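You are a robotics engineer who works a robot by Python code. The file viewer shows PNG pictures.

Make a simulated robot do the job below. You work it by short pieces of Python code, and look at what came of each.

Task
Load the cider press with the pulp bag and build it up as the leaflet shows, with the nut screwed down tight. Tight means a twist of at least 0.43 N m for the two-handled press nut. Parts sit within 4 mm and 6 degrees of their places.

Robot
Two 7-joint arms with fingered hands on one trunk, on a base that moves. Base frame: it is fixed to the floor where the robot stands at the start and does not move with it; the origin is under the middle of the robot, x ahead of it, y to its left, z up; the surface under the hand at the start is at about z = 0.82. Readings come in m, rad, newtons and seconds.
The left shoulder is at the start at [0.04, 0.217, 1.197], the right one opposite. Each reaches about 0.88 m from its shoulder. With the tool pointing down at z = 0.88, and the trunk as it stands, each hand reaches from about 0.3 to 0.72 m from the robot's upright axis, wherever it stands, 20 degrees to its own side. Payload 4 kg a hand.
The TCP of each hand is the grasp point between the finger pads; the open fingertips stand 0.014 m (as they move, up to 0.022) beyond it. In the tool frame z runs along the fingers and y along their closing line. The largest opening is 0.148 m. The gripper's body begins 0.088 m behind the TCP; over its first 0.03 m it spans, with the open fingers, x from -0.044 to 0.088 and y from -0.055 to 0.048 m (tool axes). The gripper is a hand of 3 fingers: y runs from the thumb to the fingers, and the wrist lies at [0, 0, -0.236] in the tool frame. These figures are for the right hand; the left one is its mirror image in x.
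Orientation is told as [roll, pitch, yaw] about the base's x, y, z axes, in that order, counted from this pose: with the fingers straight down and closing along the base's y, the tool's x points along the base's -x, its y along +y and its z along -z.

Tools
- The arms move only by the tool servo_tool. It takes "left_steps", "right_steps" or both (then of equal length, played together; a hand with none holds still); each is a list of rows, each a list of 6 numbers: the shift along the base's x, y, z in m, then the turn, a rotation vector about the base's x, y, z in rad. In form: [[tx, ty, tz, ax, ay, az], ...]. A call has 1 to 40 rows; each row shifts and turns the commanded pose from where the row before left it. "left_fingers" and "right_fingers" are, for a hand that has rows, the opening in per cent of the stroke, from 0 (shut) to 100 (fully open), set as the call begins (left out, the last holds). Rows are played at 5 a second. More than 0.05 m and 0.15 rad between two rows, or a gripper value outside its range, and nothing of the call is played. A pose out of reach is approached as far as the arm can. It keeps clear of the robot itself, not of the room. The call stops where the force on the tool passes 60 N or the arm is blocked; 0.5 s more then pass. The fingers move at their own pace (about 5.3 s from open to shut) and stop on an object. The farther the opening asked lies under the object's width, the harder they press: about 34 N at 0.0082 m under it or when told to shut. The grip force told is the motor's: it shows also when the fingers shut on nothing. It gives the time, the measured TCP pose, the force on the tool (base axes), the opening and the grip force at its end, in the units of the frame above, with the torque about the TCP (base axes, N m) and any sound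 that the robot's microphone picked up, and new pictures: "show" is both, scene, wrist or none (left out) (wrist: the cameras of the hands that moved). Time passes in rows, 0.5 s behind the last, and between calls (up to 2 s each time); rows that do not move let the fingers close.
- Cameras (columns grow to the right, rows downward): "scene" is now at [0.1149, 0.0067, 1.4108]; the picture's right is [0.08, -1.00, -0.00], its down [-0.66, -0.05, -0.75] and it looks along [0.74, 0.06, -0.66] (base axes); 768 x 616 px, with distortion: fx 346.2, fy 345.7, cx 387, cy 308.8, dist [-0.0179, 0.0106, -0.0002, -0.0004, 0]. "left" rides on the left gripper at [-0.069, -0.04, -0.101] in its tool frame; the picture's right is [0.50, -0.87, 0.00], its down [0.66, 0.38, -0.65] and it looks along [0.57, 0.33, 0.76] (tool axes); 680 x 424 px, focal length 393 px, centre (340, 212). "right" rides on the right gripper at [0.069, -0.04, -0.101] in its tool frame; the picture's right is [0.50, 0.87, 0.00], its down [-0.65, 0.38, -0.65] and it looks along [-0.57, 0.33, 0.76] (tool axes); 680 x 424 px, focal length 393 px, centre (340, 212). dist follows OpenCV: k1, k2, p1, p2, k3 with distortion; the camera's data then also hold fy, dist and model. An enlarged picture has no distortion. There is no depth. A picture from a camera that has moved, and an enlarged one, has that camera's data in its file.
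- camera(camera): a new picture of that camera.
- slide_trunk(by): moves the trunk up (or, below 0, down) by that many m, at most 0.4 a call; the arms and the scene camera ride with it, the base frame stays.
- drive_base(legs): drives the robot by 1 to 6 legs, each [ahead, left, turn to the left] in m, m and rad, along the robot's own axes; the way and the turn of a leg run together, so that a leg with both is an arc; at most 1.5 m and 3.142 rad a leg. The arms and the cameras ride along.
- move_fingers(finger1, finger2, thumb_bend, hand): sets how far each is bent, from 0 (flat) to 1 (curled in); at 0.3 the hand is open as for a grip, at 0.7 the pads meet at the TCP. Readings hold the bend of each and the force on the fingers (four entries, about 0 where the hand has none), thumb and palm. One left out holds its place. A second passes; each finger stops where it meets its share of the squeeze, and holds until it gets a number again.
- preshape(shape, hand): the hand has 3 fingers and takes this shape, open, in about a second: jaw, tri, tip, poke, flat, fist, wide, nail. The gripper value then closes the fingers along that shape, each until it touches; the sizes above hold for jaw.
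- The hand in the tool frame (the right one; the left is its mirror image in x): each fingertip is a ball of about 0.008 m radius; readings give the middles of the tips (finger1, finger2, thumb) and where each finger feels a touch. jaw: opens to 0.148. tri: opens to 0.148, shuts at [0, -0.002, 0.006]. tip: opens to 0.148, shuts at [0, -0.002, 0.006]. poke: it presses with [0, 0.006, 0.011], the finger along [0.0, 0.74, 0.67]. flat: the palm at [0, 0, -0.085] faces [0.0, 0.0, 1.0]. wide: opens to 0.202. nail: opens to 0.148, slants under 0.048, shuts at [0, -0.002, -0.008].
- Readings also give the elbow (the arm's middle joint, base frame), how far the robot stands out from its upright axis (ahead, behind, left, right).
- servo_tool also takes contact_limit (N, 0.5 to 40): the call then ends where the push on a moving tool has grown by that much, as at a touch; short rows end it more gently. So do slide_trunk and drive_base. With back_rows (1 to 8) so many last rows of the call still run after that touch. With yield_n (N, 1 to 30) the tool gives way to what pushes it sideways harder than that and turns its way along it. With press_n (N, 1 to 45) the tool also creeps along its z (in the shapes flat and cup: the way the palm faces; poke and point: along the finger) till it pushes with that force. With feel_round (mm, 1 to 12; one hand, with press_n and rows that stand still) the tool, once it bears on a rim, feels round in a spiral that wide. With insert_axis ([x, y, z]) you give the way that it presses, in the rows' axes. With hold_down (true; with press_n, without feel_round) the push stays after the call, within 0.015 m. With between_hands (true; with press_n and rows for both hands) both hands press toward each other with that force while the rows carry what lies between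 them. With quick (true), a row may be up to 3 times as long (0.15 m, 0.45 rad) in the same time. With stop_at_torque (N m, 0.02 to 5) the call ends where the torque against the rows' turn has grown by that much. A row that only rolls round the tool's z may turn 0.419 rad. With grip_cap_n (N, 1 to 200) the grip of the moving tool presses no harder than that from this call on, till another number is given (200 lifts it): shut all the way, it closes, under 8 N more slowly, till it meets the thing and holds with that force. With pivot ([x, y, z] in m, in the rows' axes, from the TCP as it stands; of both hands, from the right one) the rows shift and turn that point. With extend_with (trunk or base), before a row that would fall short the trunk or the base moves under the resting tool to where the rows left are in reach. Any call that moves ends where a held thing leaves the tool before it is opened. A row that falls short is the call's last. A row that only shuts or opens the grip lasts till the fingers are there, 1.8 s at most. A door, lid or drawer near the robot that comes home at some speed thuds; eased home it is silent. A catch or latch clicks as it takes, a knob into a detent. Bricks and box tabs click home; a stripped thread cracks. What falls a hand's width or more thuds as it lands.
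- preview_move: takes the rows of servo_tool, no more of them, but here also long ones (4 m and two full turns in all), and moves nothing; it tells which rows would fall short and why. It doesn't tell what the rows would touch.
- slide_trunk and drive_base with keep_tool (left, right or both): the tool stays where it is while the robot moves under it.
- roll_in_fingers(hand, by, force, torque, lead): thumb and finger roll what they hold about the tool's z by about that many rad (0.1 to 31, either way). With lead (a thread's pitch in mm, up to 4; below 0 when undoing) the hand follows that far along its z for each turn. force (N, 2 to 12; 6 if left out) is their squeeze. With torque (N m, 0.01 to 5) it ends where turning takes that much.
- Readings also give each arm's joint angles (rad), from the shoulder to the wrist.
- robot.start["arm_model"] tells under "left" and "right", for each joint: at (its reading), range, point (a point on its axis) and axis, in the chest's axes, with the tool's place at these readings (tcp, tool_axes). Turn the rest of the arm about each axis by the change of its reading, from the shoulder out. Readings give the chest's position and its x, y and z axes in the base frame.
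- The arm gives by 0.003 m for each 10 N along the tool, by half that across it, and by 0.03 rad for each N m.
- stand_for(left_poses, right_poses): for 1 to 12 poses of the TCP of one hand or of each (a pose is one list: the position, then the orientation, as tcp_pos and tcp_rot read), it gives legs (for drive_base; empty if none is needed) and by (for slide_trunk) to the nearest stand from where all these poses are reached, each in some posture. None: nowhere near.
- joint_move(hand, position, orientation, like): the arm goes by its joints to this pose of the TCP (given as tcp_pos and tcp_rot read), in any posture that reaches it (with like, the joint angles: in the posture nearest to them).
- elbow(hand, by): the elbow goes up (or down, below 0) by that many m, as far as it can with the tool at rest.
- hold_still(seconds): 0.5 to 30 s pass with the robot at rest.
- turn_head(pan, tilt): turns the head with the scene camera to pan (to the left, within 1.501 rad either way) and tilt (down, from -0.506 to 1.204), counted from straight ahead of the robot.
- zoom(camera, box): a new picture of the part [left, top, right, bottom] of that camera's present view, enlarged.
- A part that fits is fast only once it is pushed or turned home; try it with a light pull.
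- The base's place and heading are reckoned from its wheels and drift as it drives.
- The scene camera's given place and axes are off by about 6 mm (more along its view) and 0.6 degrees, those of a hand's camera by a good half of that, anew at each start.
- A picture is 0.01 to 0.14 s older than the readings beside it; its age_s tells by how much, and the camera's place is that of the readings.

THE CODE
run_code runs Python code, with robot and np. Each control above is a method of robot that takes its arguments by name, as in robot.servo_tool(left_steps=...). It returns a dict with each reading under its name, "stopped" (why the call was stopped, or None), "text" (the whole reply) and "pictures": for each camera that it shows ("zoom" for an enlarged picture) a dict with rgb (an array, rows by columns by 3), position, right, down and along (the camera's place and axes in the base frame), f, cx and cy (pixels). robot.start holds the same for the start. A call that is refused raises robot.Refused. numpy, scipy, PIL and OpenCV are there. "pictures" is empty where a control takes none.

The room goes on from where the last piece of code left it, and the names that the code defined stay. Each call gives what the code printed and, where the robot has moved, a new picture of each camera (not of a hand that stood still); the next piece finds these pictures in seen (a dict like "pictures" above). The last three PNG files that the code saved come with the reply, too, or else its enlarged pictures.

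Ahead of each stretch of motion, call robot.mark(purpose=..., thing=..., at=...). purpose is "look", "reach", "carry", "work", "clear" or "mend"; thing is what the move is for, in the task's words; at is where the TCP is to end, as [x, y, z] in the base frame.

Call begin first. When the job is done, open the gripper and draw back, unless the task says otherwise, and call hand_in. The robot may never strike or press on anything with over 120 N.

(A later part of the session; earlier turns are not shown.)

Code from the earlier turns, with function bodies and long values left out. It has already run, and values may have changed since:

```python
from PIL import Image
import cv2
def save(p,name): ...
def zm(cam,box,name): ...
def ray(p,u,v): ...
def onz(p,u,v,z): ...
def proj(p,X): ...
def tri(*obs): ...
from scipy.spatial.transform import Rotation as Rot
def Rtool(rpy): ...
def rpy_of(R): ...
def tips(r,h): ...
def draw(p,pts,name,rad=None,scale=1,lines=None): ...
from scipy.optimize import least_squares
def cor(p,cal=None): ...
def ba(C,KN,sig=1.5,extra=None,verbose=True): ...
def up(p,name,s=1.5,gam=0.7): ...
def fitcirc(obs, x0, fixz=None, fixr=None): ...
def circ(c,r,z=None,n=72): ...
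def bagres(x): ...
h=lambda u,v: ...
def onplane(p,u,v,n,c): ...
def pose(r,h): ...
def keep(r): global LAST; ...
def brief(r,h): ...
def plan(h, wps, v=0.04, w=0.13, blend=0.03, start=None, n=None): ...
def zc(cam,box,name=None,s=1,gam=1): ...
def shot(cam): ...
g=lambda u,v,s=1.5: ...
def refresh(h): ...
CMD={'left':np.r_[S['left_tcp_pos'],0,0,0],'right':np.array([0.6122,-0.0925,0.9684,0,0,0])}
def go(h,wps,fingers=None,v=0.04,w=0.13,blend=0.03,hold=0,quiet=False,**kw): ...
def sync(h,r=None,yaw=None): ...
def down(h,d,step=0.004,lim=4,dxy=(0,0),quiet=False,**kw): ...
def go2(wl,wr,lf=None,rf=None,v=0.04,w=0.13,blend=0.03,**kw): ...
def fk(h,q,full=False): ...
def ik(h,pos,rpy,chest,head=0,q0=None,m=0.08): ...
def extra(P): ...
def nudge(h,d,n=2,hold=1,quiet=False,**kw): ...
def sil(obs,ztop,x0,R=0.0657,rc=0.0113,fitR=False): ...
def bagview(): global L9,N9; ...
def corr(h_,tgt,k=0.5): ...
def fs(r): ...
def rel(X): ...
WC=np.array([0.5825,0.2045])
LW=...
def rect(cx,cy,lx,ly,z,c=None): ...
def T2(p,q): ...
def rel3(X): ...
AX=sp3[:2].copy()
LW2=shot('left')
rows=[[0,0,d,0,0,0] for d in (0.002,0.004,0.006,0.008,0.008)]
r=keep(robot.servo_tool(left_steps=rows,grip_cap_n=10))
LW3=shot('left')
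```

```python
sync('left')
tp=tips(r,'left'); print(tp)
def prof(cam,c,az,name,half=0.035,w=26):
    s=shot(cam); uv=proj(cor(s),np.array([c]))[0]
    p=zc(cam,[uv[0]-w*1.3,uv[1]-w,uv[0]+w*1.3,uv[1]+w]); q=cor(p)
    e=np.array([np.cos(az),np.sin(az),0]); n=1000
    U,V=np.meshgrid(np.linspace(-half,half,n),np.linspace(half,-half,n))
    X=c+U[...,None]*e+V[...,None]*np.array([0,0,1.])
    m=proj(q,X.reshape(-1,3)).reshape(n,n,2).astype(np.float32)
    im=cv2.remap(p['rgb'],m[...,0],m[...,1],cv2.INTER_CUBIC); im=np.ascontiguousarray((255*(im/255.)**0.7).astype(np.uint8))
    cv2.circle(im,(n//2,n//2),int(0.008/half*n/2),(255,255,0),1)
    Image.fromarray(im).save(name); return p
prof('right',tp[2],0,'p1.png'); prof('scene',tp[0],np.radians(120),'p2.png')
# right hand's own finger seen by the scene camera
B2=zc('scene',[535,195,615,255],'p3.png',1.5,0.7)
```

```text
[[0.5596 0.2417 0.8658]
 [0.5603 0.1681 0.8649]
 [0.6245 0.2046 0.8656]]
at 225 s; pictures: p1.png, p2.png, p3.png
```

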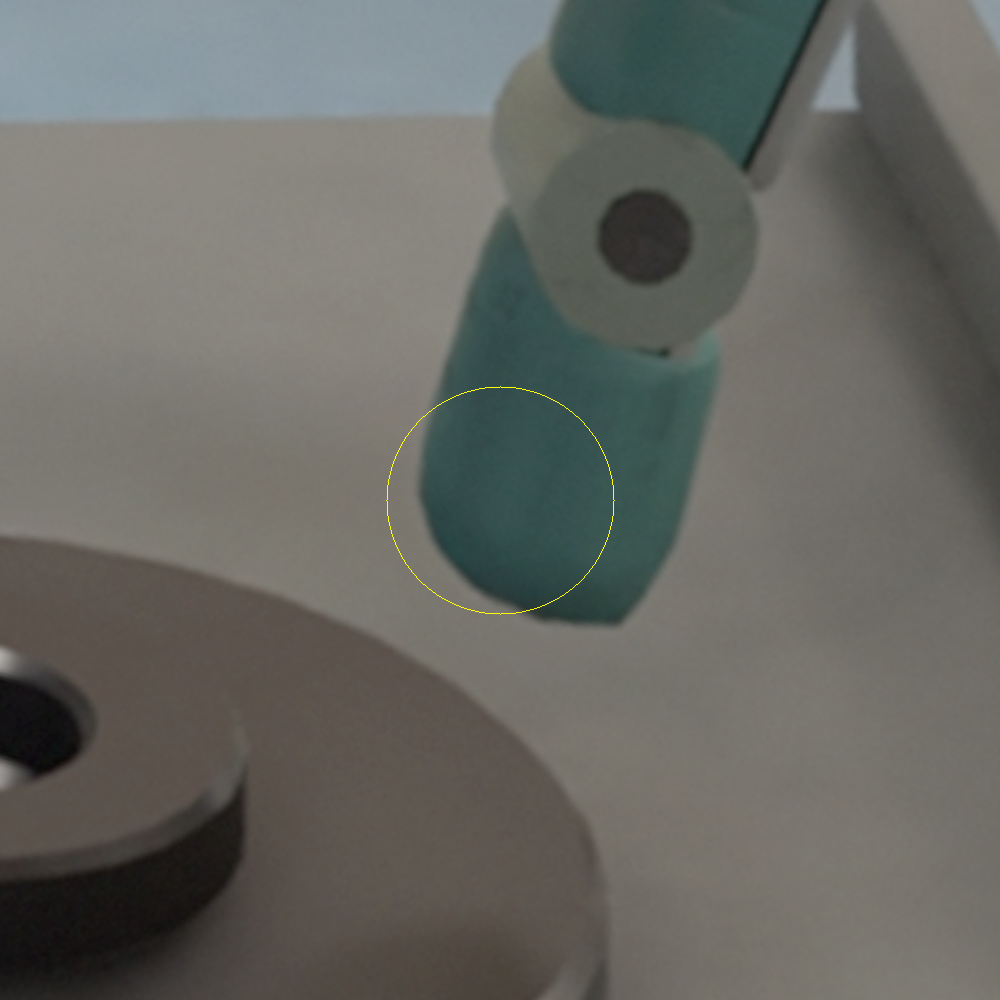

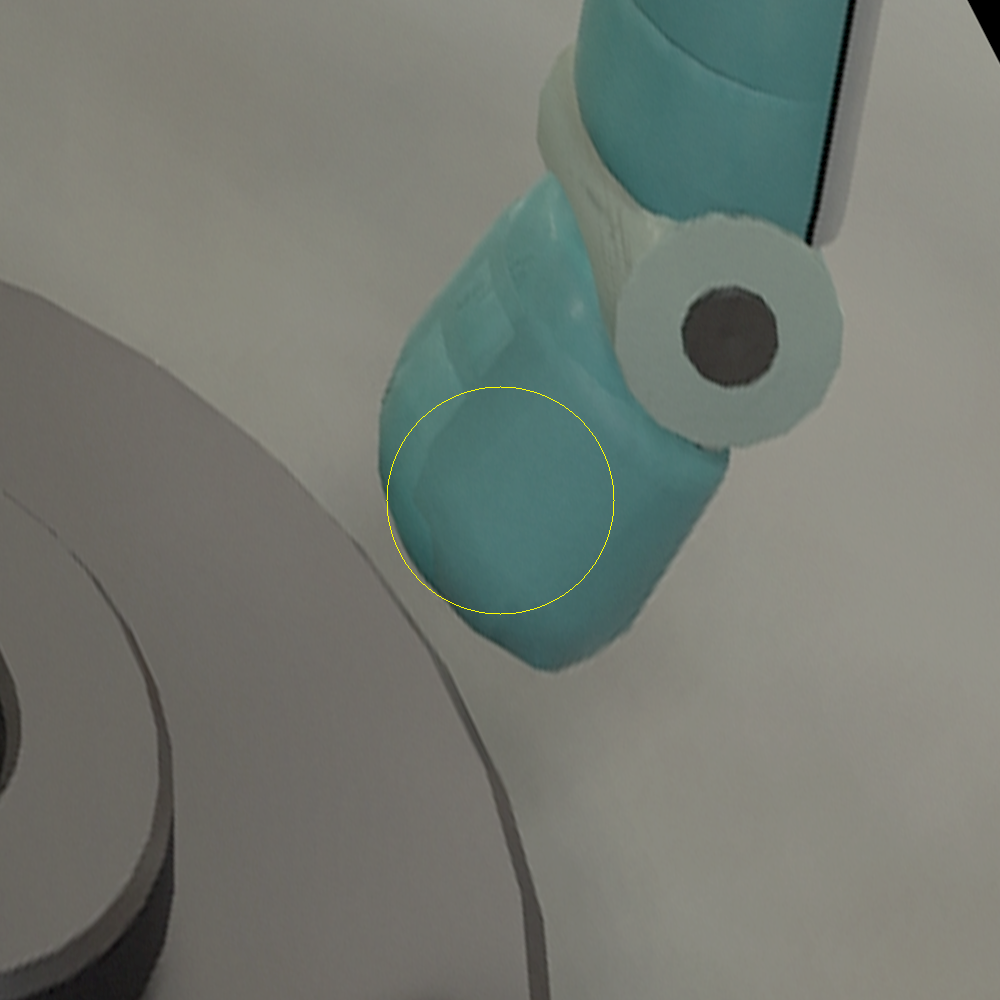

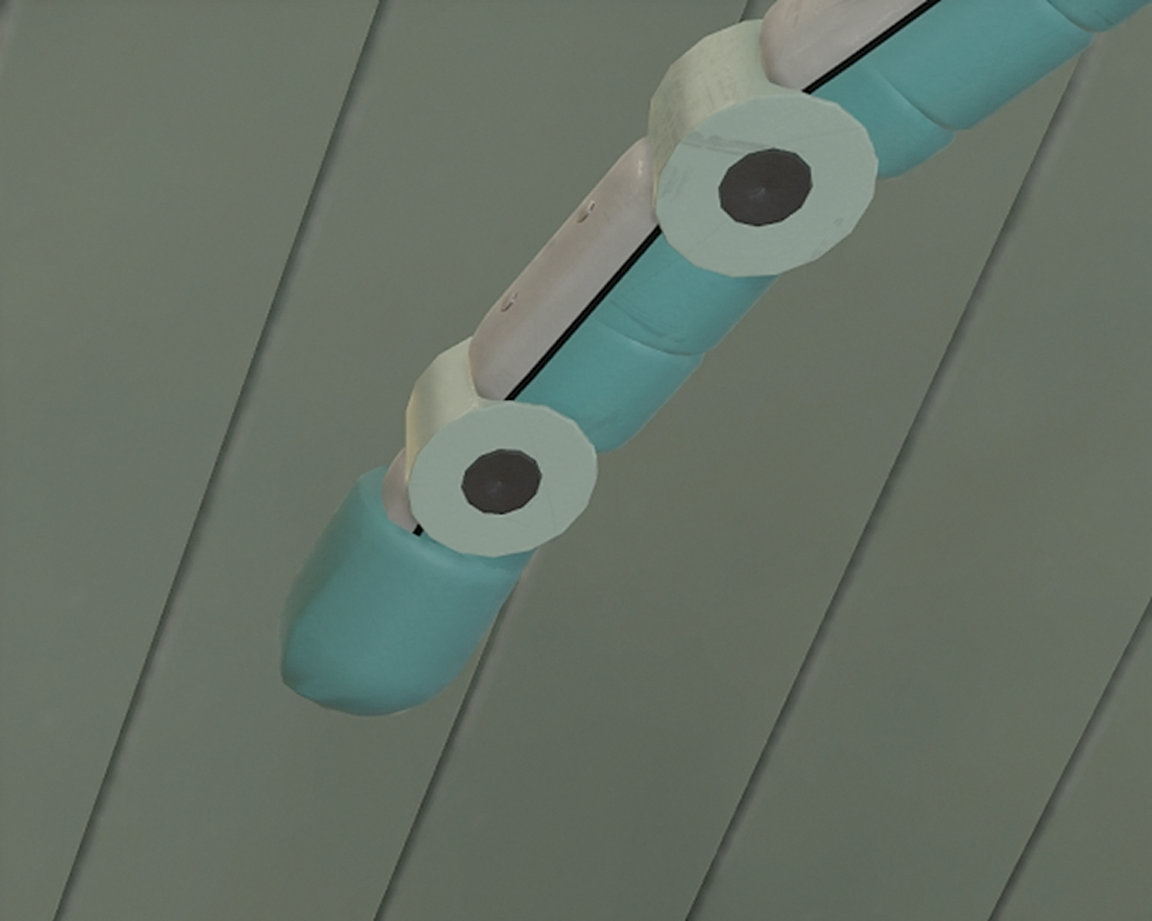

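```python
E1=zc('scene',[0,280,250,480],'p1.png',2,0.8)
E2=zc('scene',[0,400,200,560],'p2.png',2,0.8)
E3=zc('right',[400,300,640,424],'p3.png',2,0.8)
```

```text
at 225 s; pictures: p1.png, p2.png, p3.png
```

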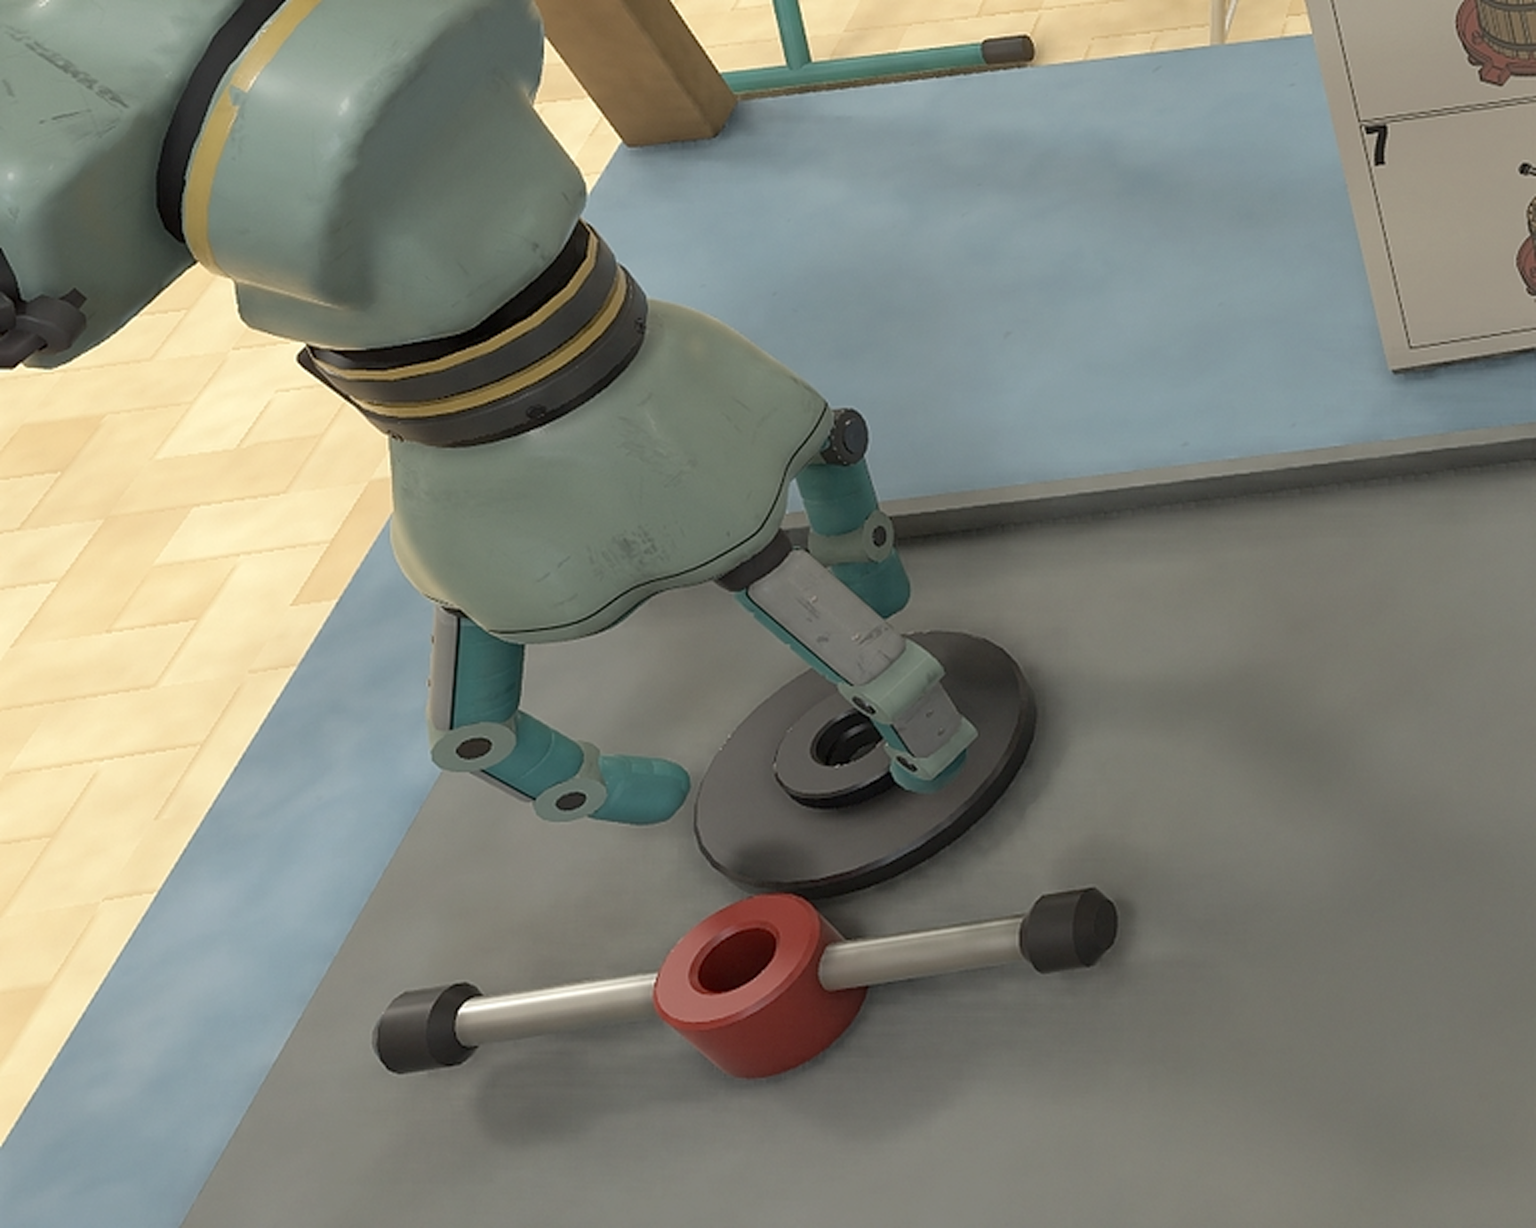

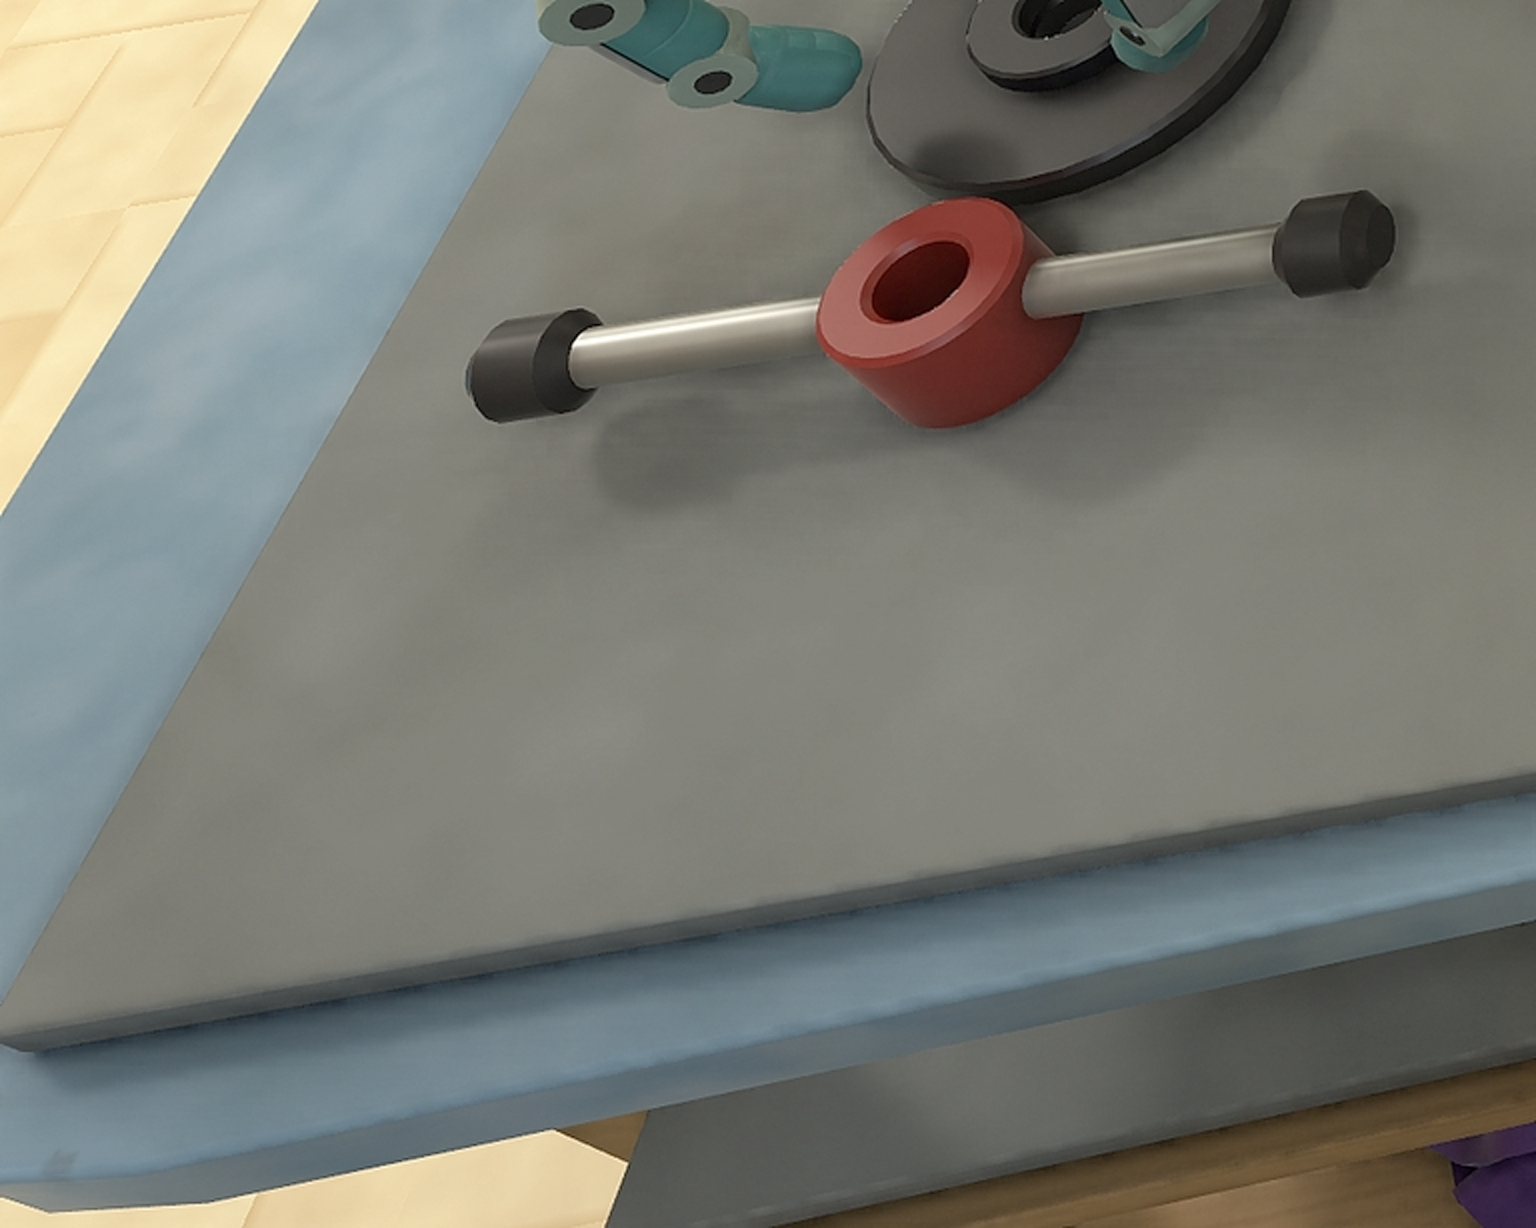

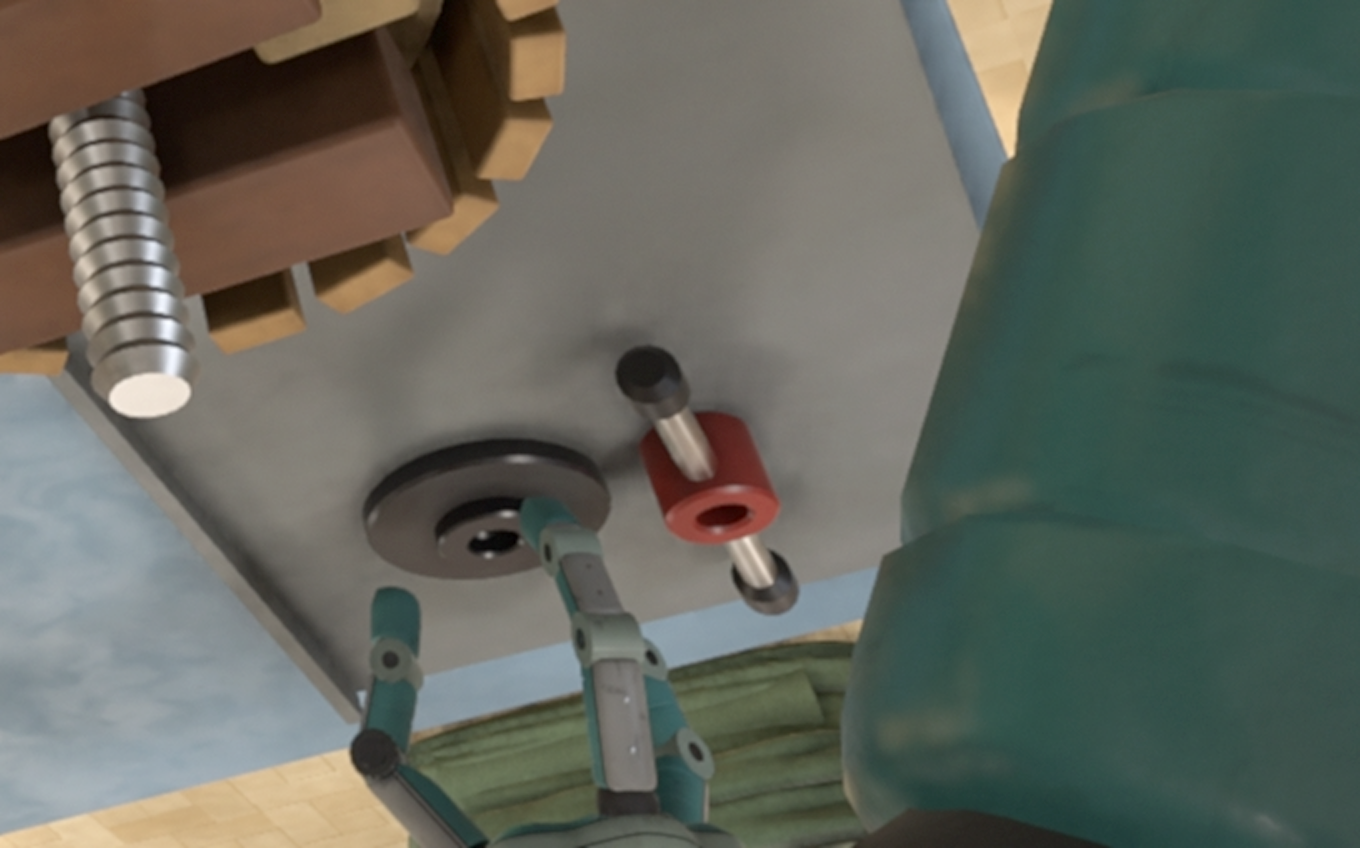

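```python
a,b=cor(E1),cor(E2)
print('board left',[onz(a,*h(*p),0.8324).round(4) for p in [(438,776),(300,1012),(181,1222)]])
print('table left',[onz(a,*h(*p),0.821).round(4) for p in [(390,520),(200,828),(2,1145)]])
X=onz(b,*h(600,938),0.8324); print('front top',X,[(z,onz(b,*h(600,958),z).round(4)) for z in (0.826,0.824,0.822,0.820)])
x,sd=fitcirc([(E1,[h(*p) for p in [(695,805),(722,730),(800,672),(950,631),(1010,655),(1030,700),(1000,775),(930,837),(830,879),(750,882)]])],[0.585,0.204,0.839,0.046],fixz=0.839); print(x,sd)
x,sd=fitcirc([(LW3,[h(*p) for p in [(453,250),(500,110),(680,42),(850,110),(915,200),(850,395),(690,458),(530,405)]])],[0.585,0.204,0.839,0.046],fixz=0.839); print(x,sd)
print('nut ends',onz(b,*h(468,376),0.850),onz(b,*h(1380,234),0.850),'hub',onz(b,*h(919,279),0.8625))
# thickness of disc and boss from the hand camera (near edge)
Z1=zc('left',[270,0,410,130],'p1.png',2,0.6)
```

```text
board left [array([0.5998, 0.3403, 0.8324]), array([0.5223, 0.3388, 0.8324]), array([0.4635, 0.3367, 0.8324])]
table left [array([0.7224, 0.4228, 0.821 ]), array([0.5987, 0.4152, 0.821 ]), array([0.499 , 0.4097, 0.821 ])]
front top [0.385  0.2253 0.8324] [(0.826, array([0.3837, 0.2282, 0.826 ])), (0.824, array([0.3845, 0.2297, 0.824 ])), (0.822, array([0.3852, 0.2312, 0.822 ])), (0.82, array([0.386 , 0.2327, 0.82  ]))]
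[0.5861 0.2069 0.839  0.0465] 0.0011609960459671874
[0.5825 0.2036 0.839  0.0454] 0.0006245632087624435
nut ends [0.5007 0.2978 0.85  ] [0.5081 0.1082 0.85  ] hub [0.5033 0.1995 0.8625]
at 225 s; pictures: p1.png
```

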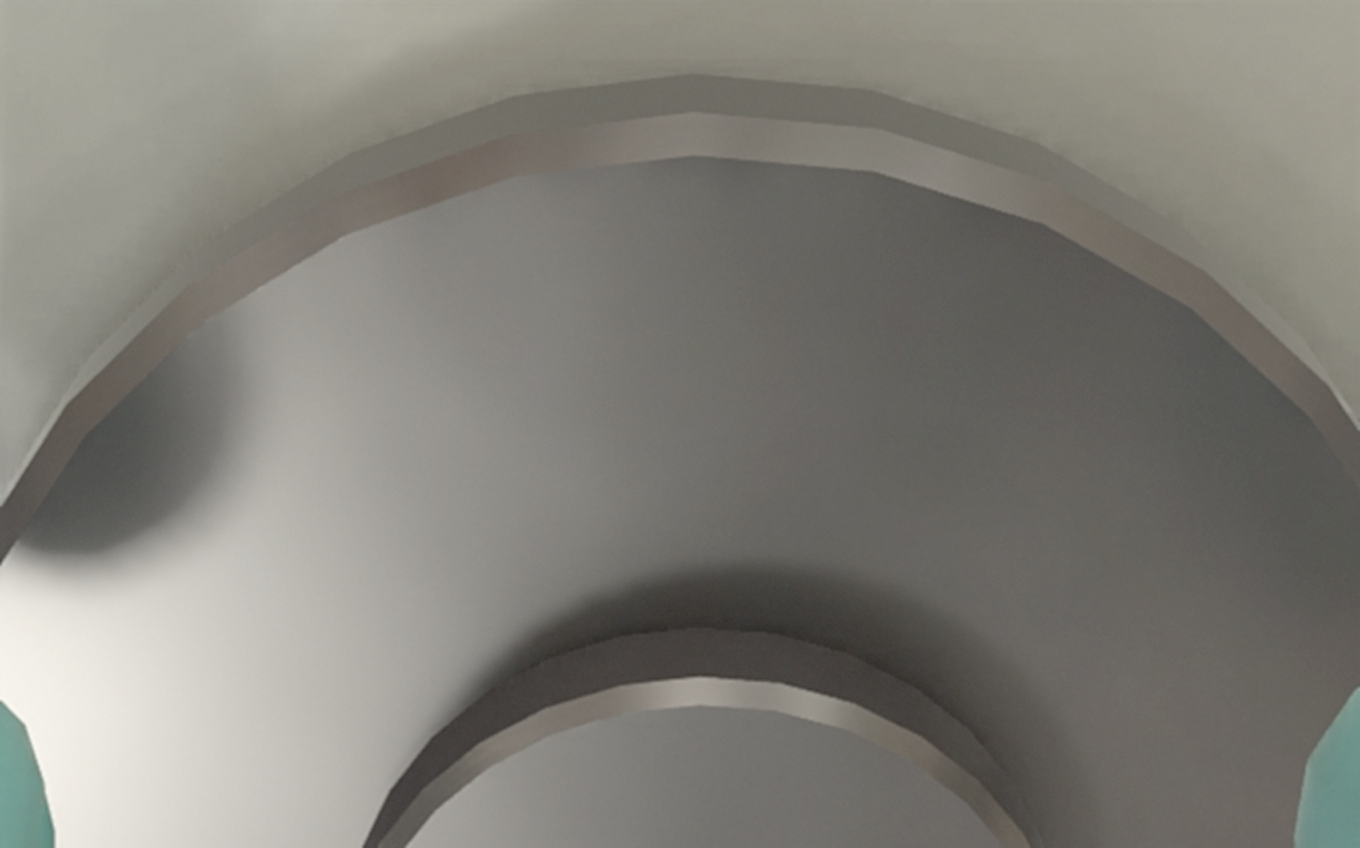

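```python
WC=np.array([0.583,0.2042]); yw=np.radians(121.5)
robot.mark(purpose='mend',thing='washer',at=[0.60,0.348,0.845])
r=go('left',[[WC[0],WC[1],0.862,yw]],fingers=48,v=0.004,w=0.11,quiet=True); print(r['left_tcp_pos'],r['left_opening'])
r=go('left',[[WC[0],WC[1],0.847,yw]],v=0.006,quiet=True); brief(r,'left')
if max(r['left_finger forces'])<3 and r['left_tcp_pos'][2]<0.8505:
    r=go('left',[[0.592,0.245,0.847,yw],[0.598,0.29,0.847,yw],[0.598,0.324,0.847,yw]],v=0.012,blend=0.01)
LW4=shot('left'); up(LW4,'a3.png',2,0.8)
B1=zc('scene',[0,330,160,450],'b1.png',1.5,0.7)
```

```text
[0.5833, 0.2044, 0.8627] 0.0954
t 238.1 stopped None
  tcp_pos [0.5822, 0.2038, 0.8475]
  tcp_rot [0.003, 0.001, 2.116]
  ft_force [0.1, -0.1, -1.0]
  moment [0.0, 0.01, -0.02]
  opening 0.0954
  gripper_force 0.0
  bend [0.44, 0.44, 0.45]
  finger forces [0.0, 0.0, 0.0, 0.0, 0.1, 0.0]
  fingertips [[-0.0476, 0.0286, 0.0057], [0.0478, 0.0283, 0.0063], [-0.0004, -0.056, 0.0058]]
  joint angles [1.429, 1.297, -1.756, 1.632, -2.059, 1.485, 0.684]
  elbow [0.3415, 0.3236, 1.1736]
  | left joints allow a turn about the tool's z of: [3.665, -2.269]
t 241.2 stopped None
  tcp_pos [0.5973, 0.3231, 0.8485]
  tcp_rot [0.005, 0.004, 2.115]
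  ft_force [0.3, -1.9, 2.2]
  moment [-0.07, 0.03, 0.0]
  opening 0.0977
  gripper_force 0.0
  bend [0.44, 0.44, 0.44]
  finger forces [0.4, 2.7, 0.0, 0.0, 0.0, 0.0]
  fingertips [[-0.0485, 0.0281, 0.0057], [0.0489, 0.0287, 0.0071], [-0.0002, -0.0576, 0.0058]]
  joint angles [1.398, 1.337, -1.731, 1.253, -1.925, 1.477, 0.246]
  elbow [0.3274, 0.3272, 1.1727]
  | left joints allow a turn about the tool's z of: [3.142, -2.793] | left_touch: [[-0.0428, 0.0252, 0.0084], [0.0438, 0.0258, 0.0091], -]
  cmd [0.598  0.324  0.847  0.     0.     2.1206]
at 241 s; pictures: scene, left, a3.png, b1.png
```

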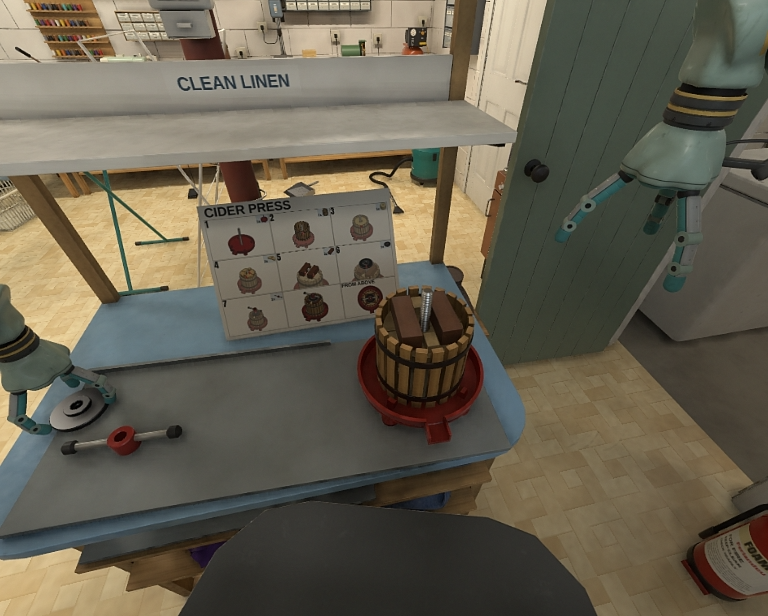

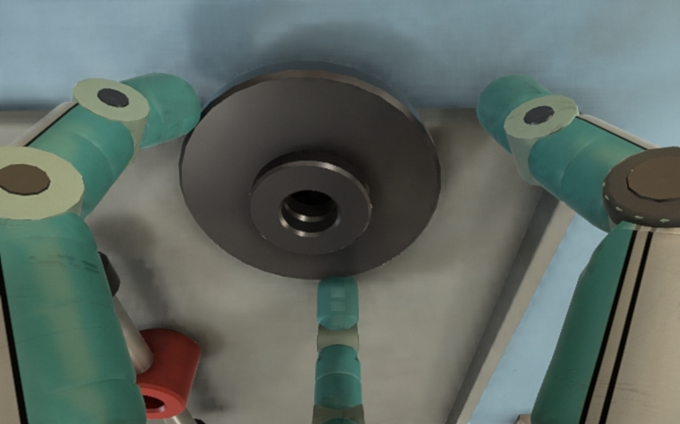

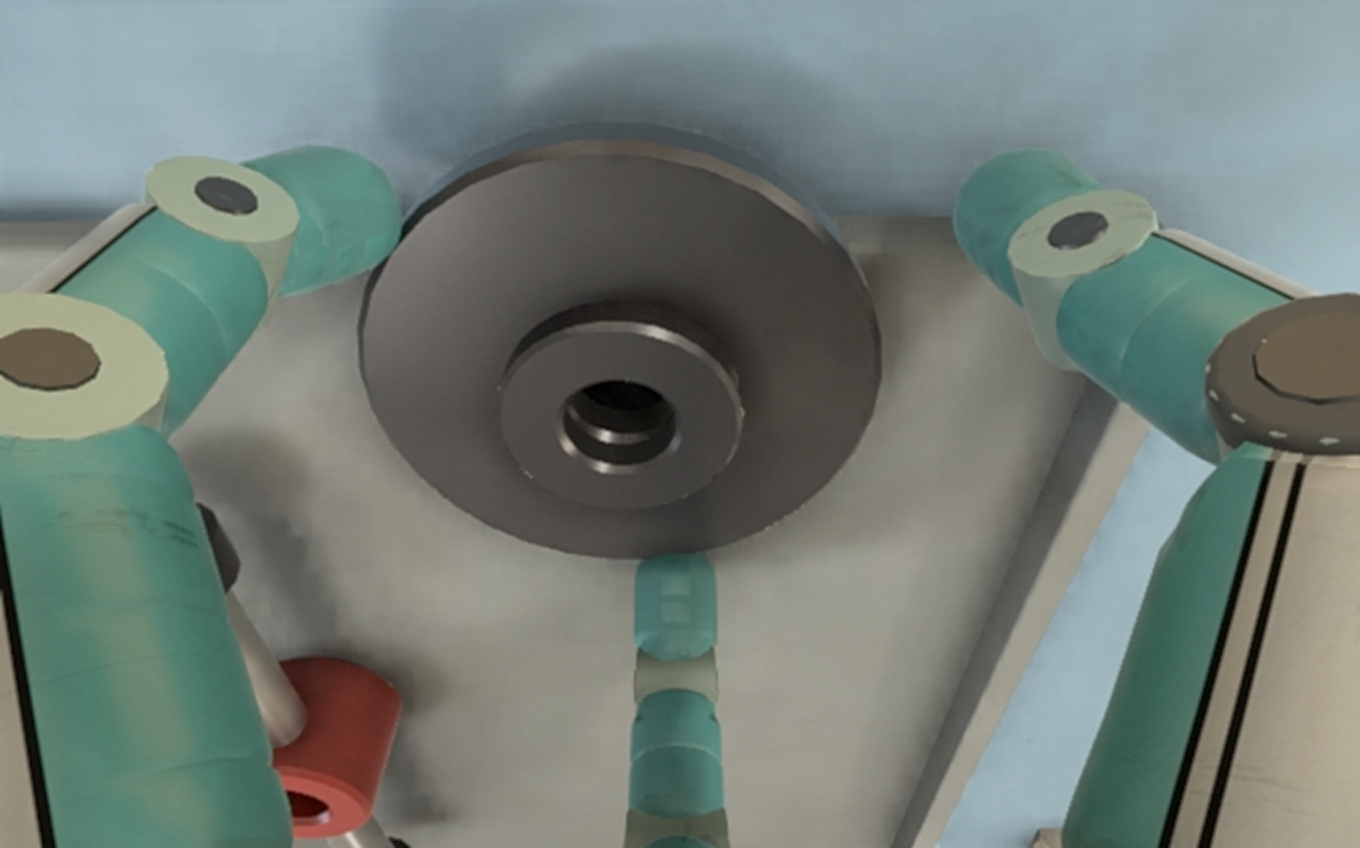

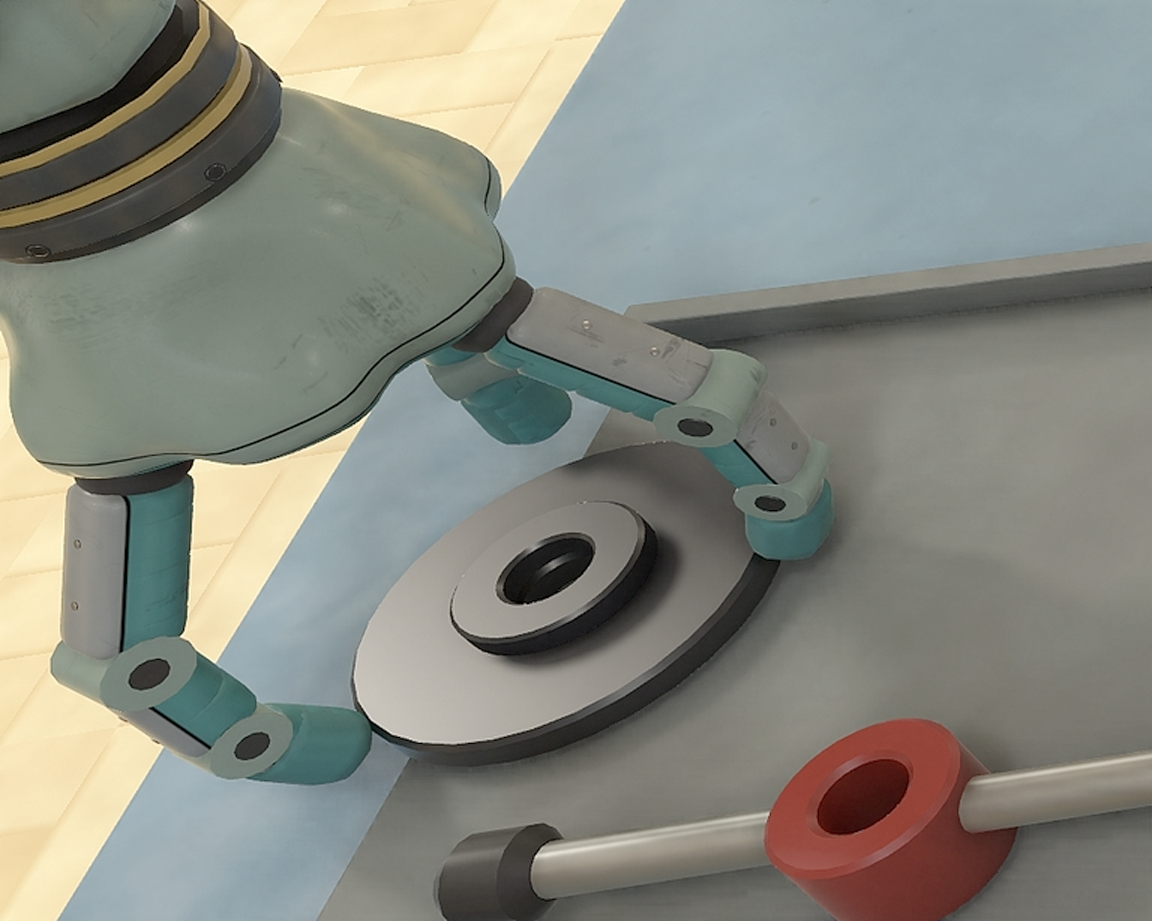

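```python
q=cor(LW4)
e1,e2=onz(q,*h(40,248),0.8324),onz(q,*h(900,250),0.8324); print(e1,e2)
for z in (0.824,0.822,0.820): print(z,onz(q,*h(40,221),z),onz(q,*h(900,217),z))
x,sd=fitcirc([(LW4,[h(*p) for p in [(360,335),(420,215),(615,138),(800,205),(880,350),(800,505),(620,558),(440,495)]])],[0.59,0.32,0.839,0.046],fixz=0.839); print(x,sd)
print(tips(r,'left'))
```

```text
[0.4914 0.339  0.8324] [0.6348 0.3421 0.8324]
0.824 [0.4866 0.3396 0.824 ] [0.6361 0.3439 0.824 ]
0.822 [0.4848 0.3386 0.822 ] [0.6368 0.3429 0.822 ]
0.82 [0.4831 0.3375 0.82  ] [0.6374 0.342  0.82  ]
[0.5882 0.3155 0.839  0.0462] 0.00040438925731463185
[[0.5481 0.35   0.8427]
 [0.598  0.2664 0.8417]
 [0.6465 0.3531 0.8424]]
at 241 s; pictures: none, as the robot has not moved
```

```python
def tilted(x,y,z,al,yaw):
    e=(Rot.from_rotvec(-np.radians(al)*np.array([np.cos(0.022),np.sin(0.022),0]))*Rot.from_euler('z',yaw)).as_euler('xyz')
    e[2]+=2*np.pi*np.round((yaw-e[2])/(2*np.pi)); return [x,y,z,*e]
r=go('left',[tilted(0.596,0.334,0.8445,3,yw),tilted(0.595,0.3495,0.8415,6,yw),tilted(0.595,0.3485,0.8425,10.5,yw)],fingers=45,v=0.005,w=0.03,blend=0.002)
print(tips(r,'left'))
LW4=shot('left'); up(LW4,'a3.png',2,0.8)
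B1=zc('scene',[0,350,130,450],'b1.png',1.5,0.7)
B2=zc('right',[440,350,560,424],'b2.png',2,0.7)
```

```text
t 243.8 stopped None
  tcp_pos [0.5952, 0.3489, 0.8426]
  tcp_rot [0.096, 0.162, 2.132]
  ft_force [-1.1, -2.1, 1.1]
  moment [-0.05, -0.02, -0.02]
  opening 0.0908
  gripper_force 0.1
  bend [0.45, 0.47, 0.45]
  finger forces [0.9, 2.4, 0.0, 0.0, 0.0, 0.0]
  fingertips [[-0.0478, 0.0273, 0.0061], [0.0442, 0.027, 0.0062], [-0.0004, -0.0542, 0.0053]]
  joint angles [1.316, 1.314, -1.684, 0.969, -1.656, 1.503, -0.094]
  elbow [0.3315, 0.3251, 1.165]
  | left joints allow a turn about the tool's z of: [2.793, -2.967] | left_touch: [[-0.0425, 0.0241, 0.006], [0.0403, 0.023, 0.0096], -]
  cmd [0.595  0.3485 0.8425 0.0931 0.1581 2.128 ]
[[0.5469 0.3736 0.8315]
 [0.5955 0.2969 0.8462]
 [0.6411 0.3762 0.8322]]
at 244 s; pictures: scene, left, a3.png, b1.png, b2.png
```

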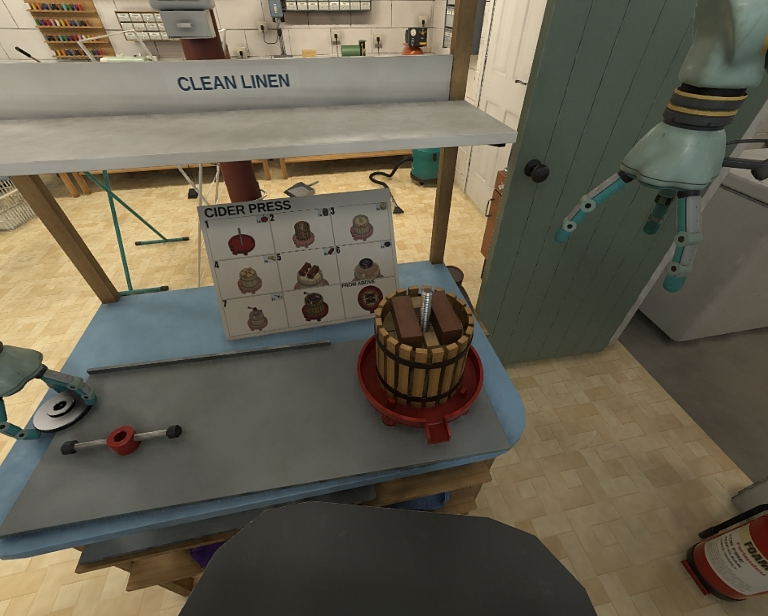

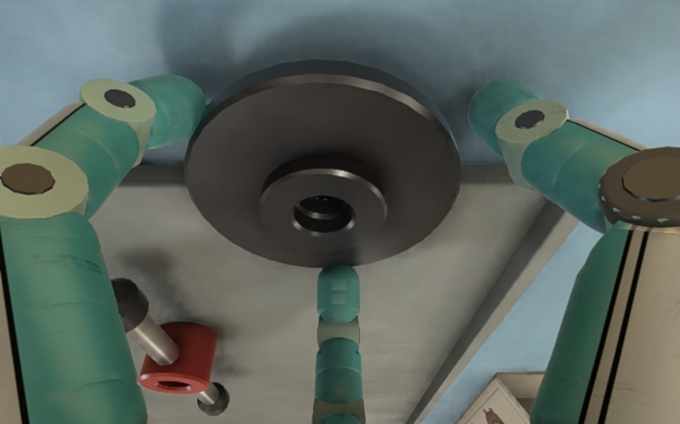

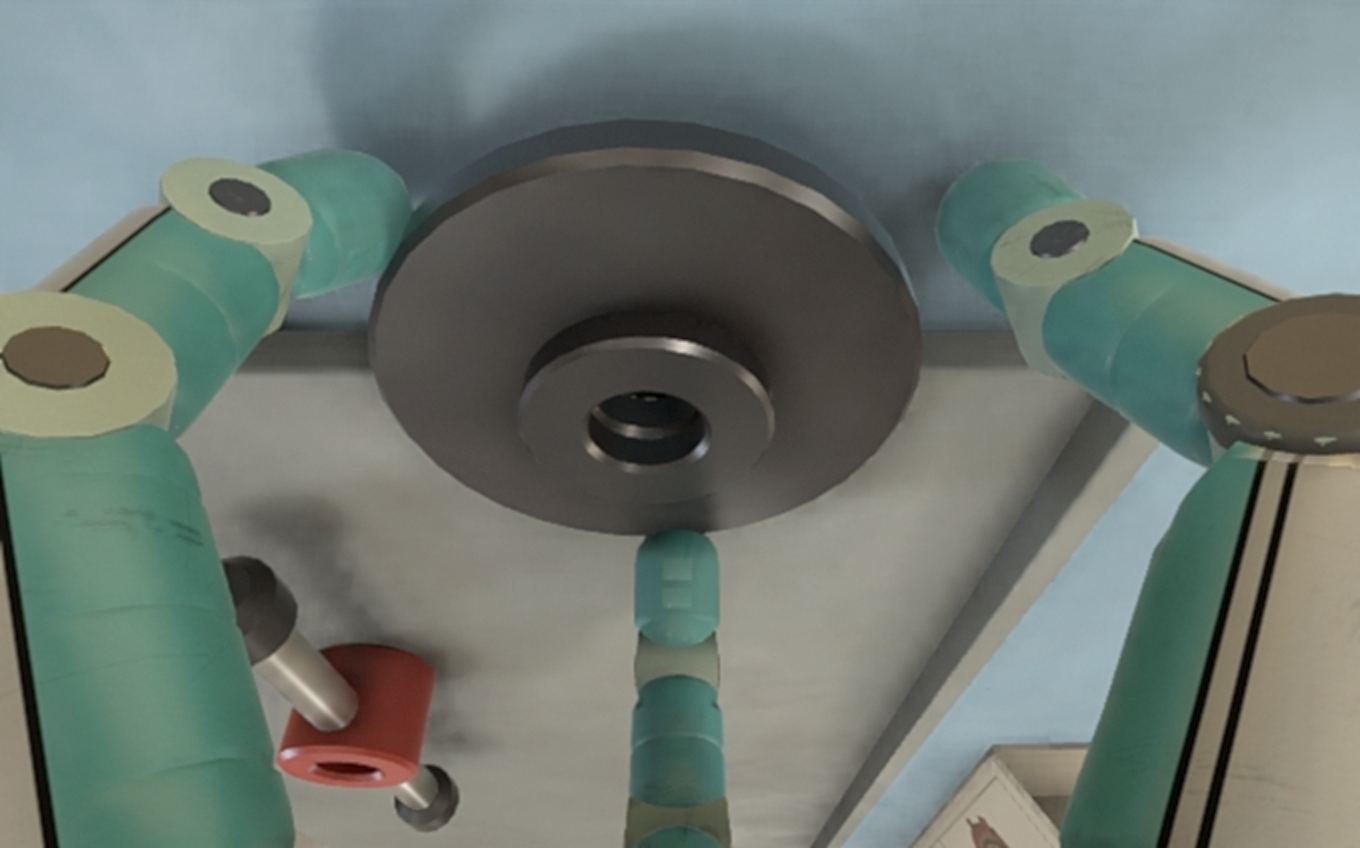

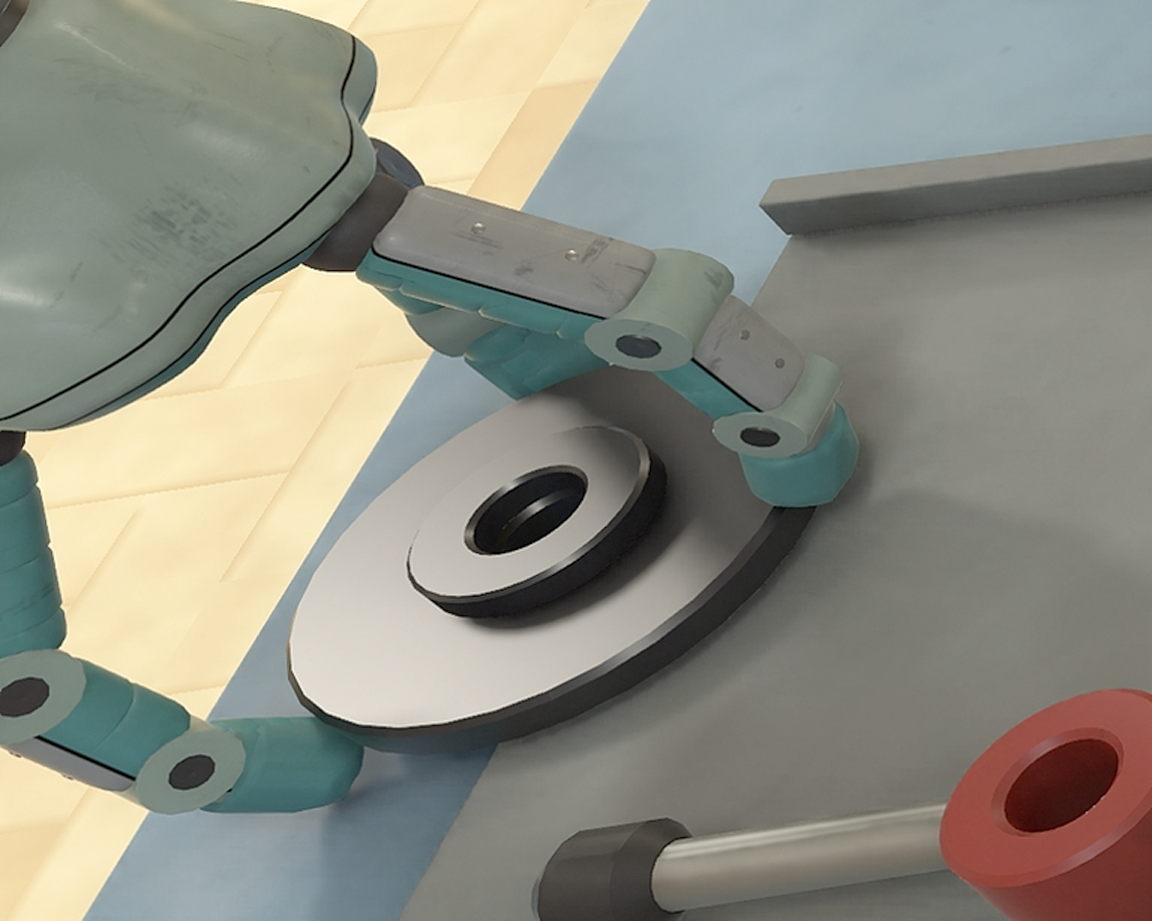

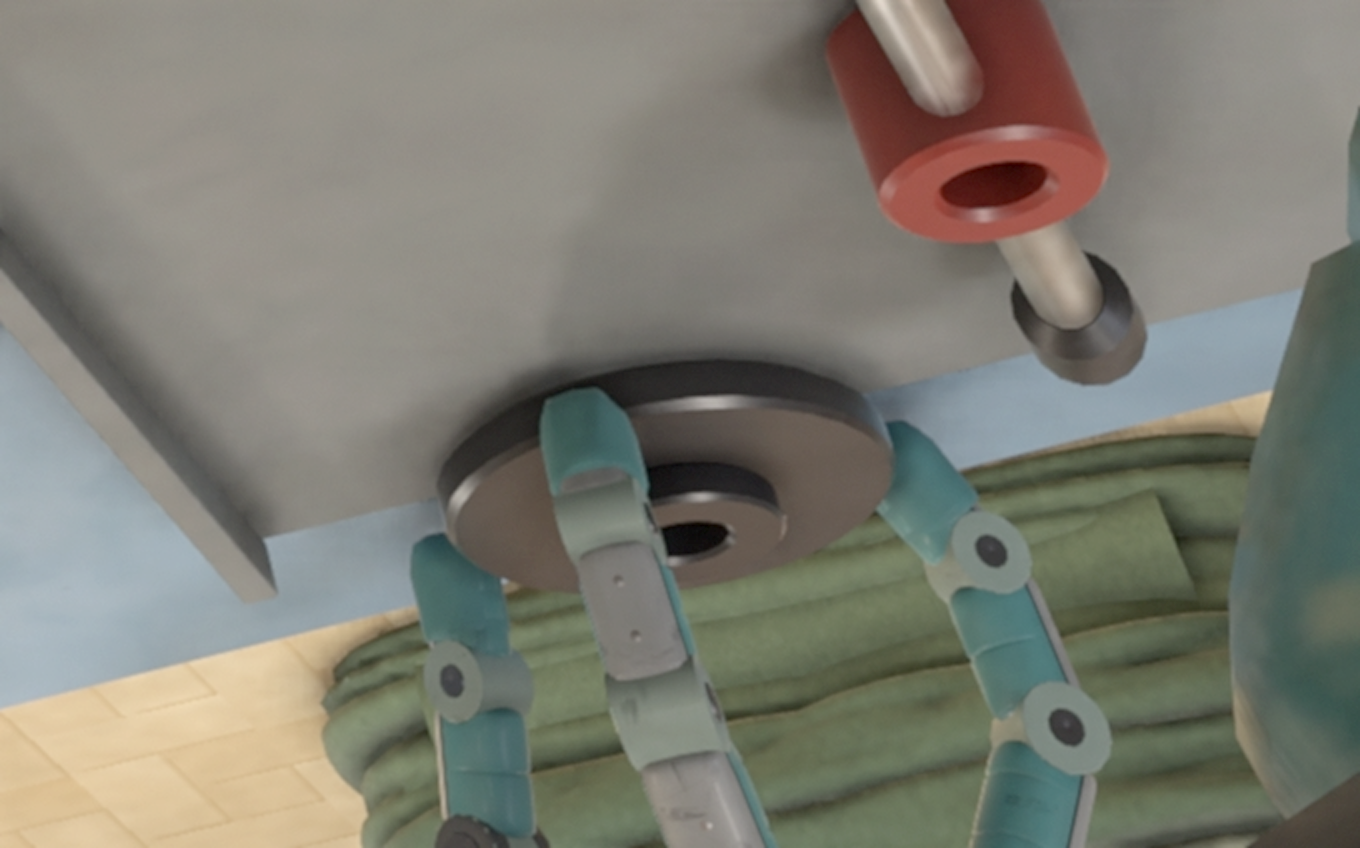

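```python
def ring3(x,R,z,n=180):
    th=np.linspace(0,2*np.pi,n+1); return np.c_[R*np.cos(th),R*np.sin(th),np.full(n+1,z)]@Rot.from_rotvec([x[3],x[4],0]).as_matrix().T+x[:3]
def fitpose(obs,x0,prior=None):
    obs=[(cor(p),R,z,np.array(pts,float)) for p,R,z,pts in obs]
    def res(x):
        M=Rot.from_rotvec([x[3],x[4],0]).as_matrix(); out=[]
        for p,R,z,pts in obs:
            for u,v in pts:
                o,d=ray(p,u,v); o2=M.T@(o-x[:3]); d2=M.T@d; X=o2+d2*(z-o2[2])/d2[2]; out.append(np.hypot(X[0],X[1])-R)
        return np.r_[out,prior(x) if prior else []]
    s=least_squares(res,np.array(x0,float),x_scale=[.01,.01,.01,.2,.2]); return s.x,np.std(s.fun)
RINGS=[(0.0462,0),(0.0462,0.0062),(0.0446,0.0078),(0.021,0.0078),(0.021,0.0152),(0.02,0.0162),(0.011,0.0162)]
H=lambda L:[h(*p) for p in L]
xw,sd=fitpose([(LW4,0.0462,0,H([(630,119),(490,152),(790,155)])),(LW4,0.0462,0.0062,H([(630,148),(370,345),(920,345),(450,470),(650,536),(850,462)])),(LW4,0.021,0.0152,H([(645,337),(518,415),(774,420)])),(LW4,0.011,0.0162,H([(584,432),(712,435),(648,472)]))],[0.59,0.343,0.8324,0,0])
print(xw,np.degrees(xw[3:]),sd)
draw(cor(LW4),tips(r,'left'),'a3.png',scale=2,lines=[ring3(xw,*k) for k in RINGS])
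q=cor(LW4); print(onz(q,*h(300,367),0.8324),onz(q,*h(980,367),0.8324))
```

```text
[ 0.5899  0.3456  0.8312 -0.0441  0.0246] [-2.525   1.4116] 0.000581923872031405
[0.5275 0.3441 0.8324] [0.6494 0.3478 0.8324]
at 244 s; pictures: a3.png
```

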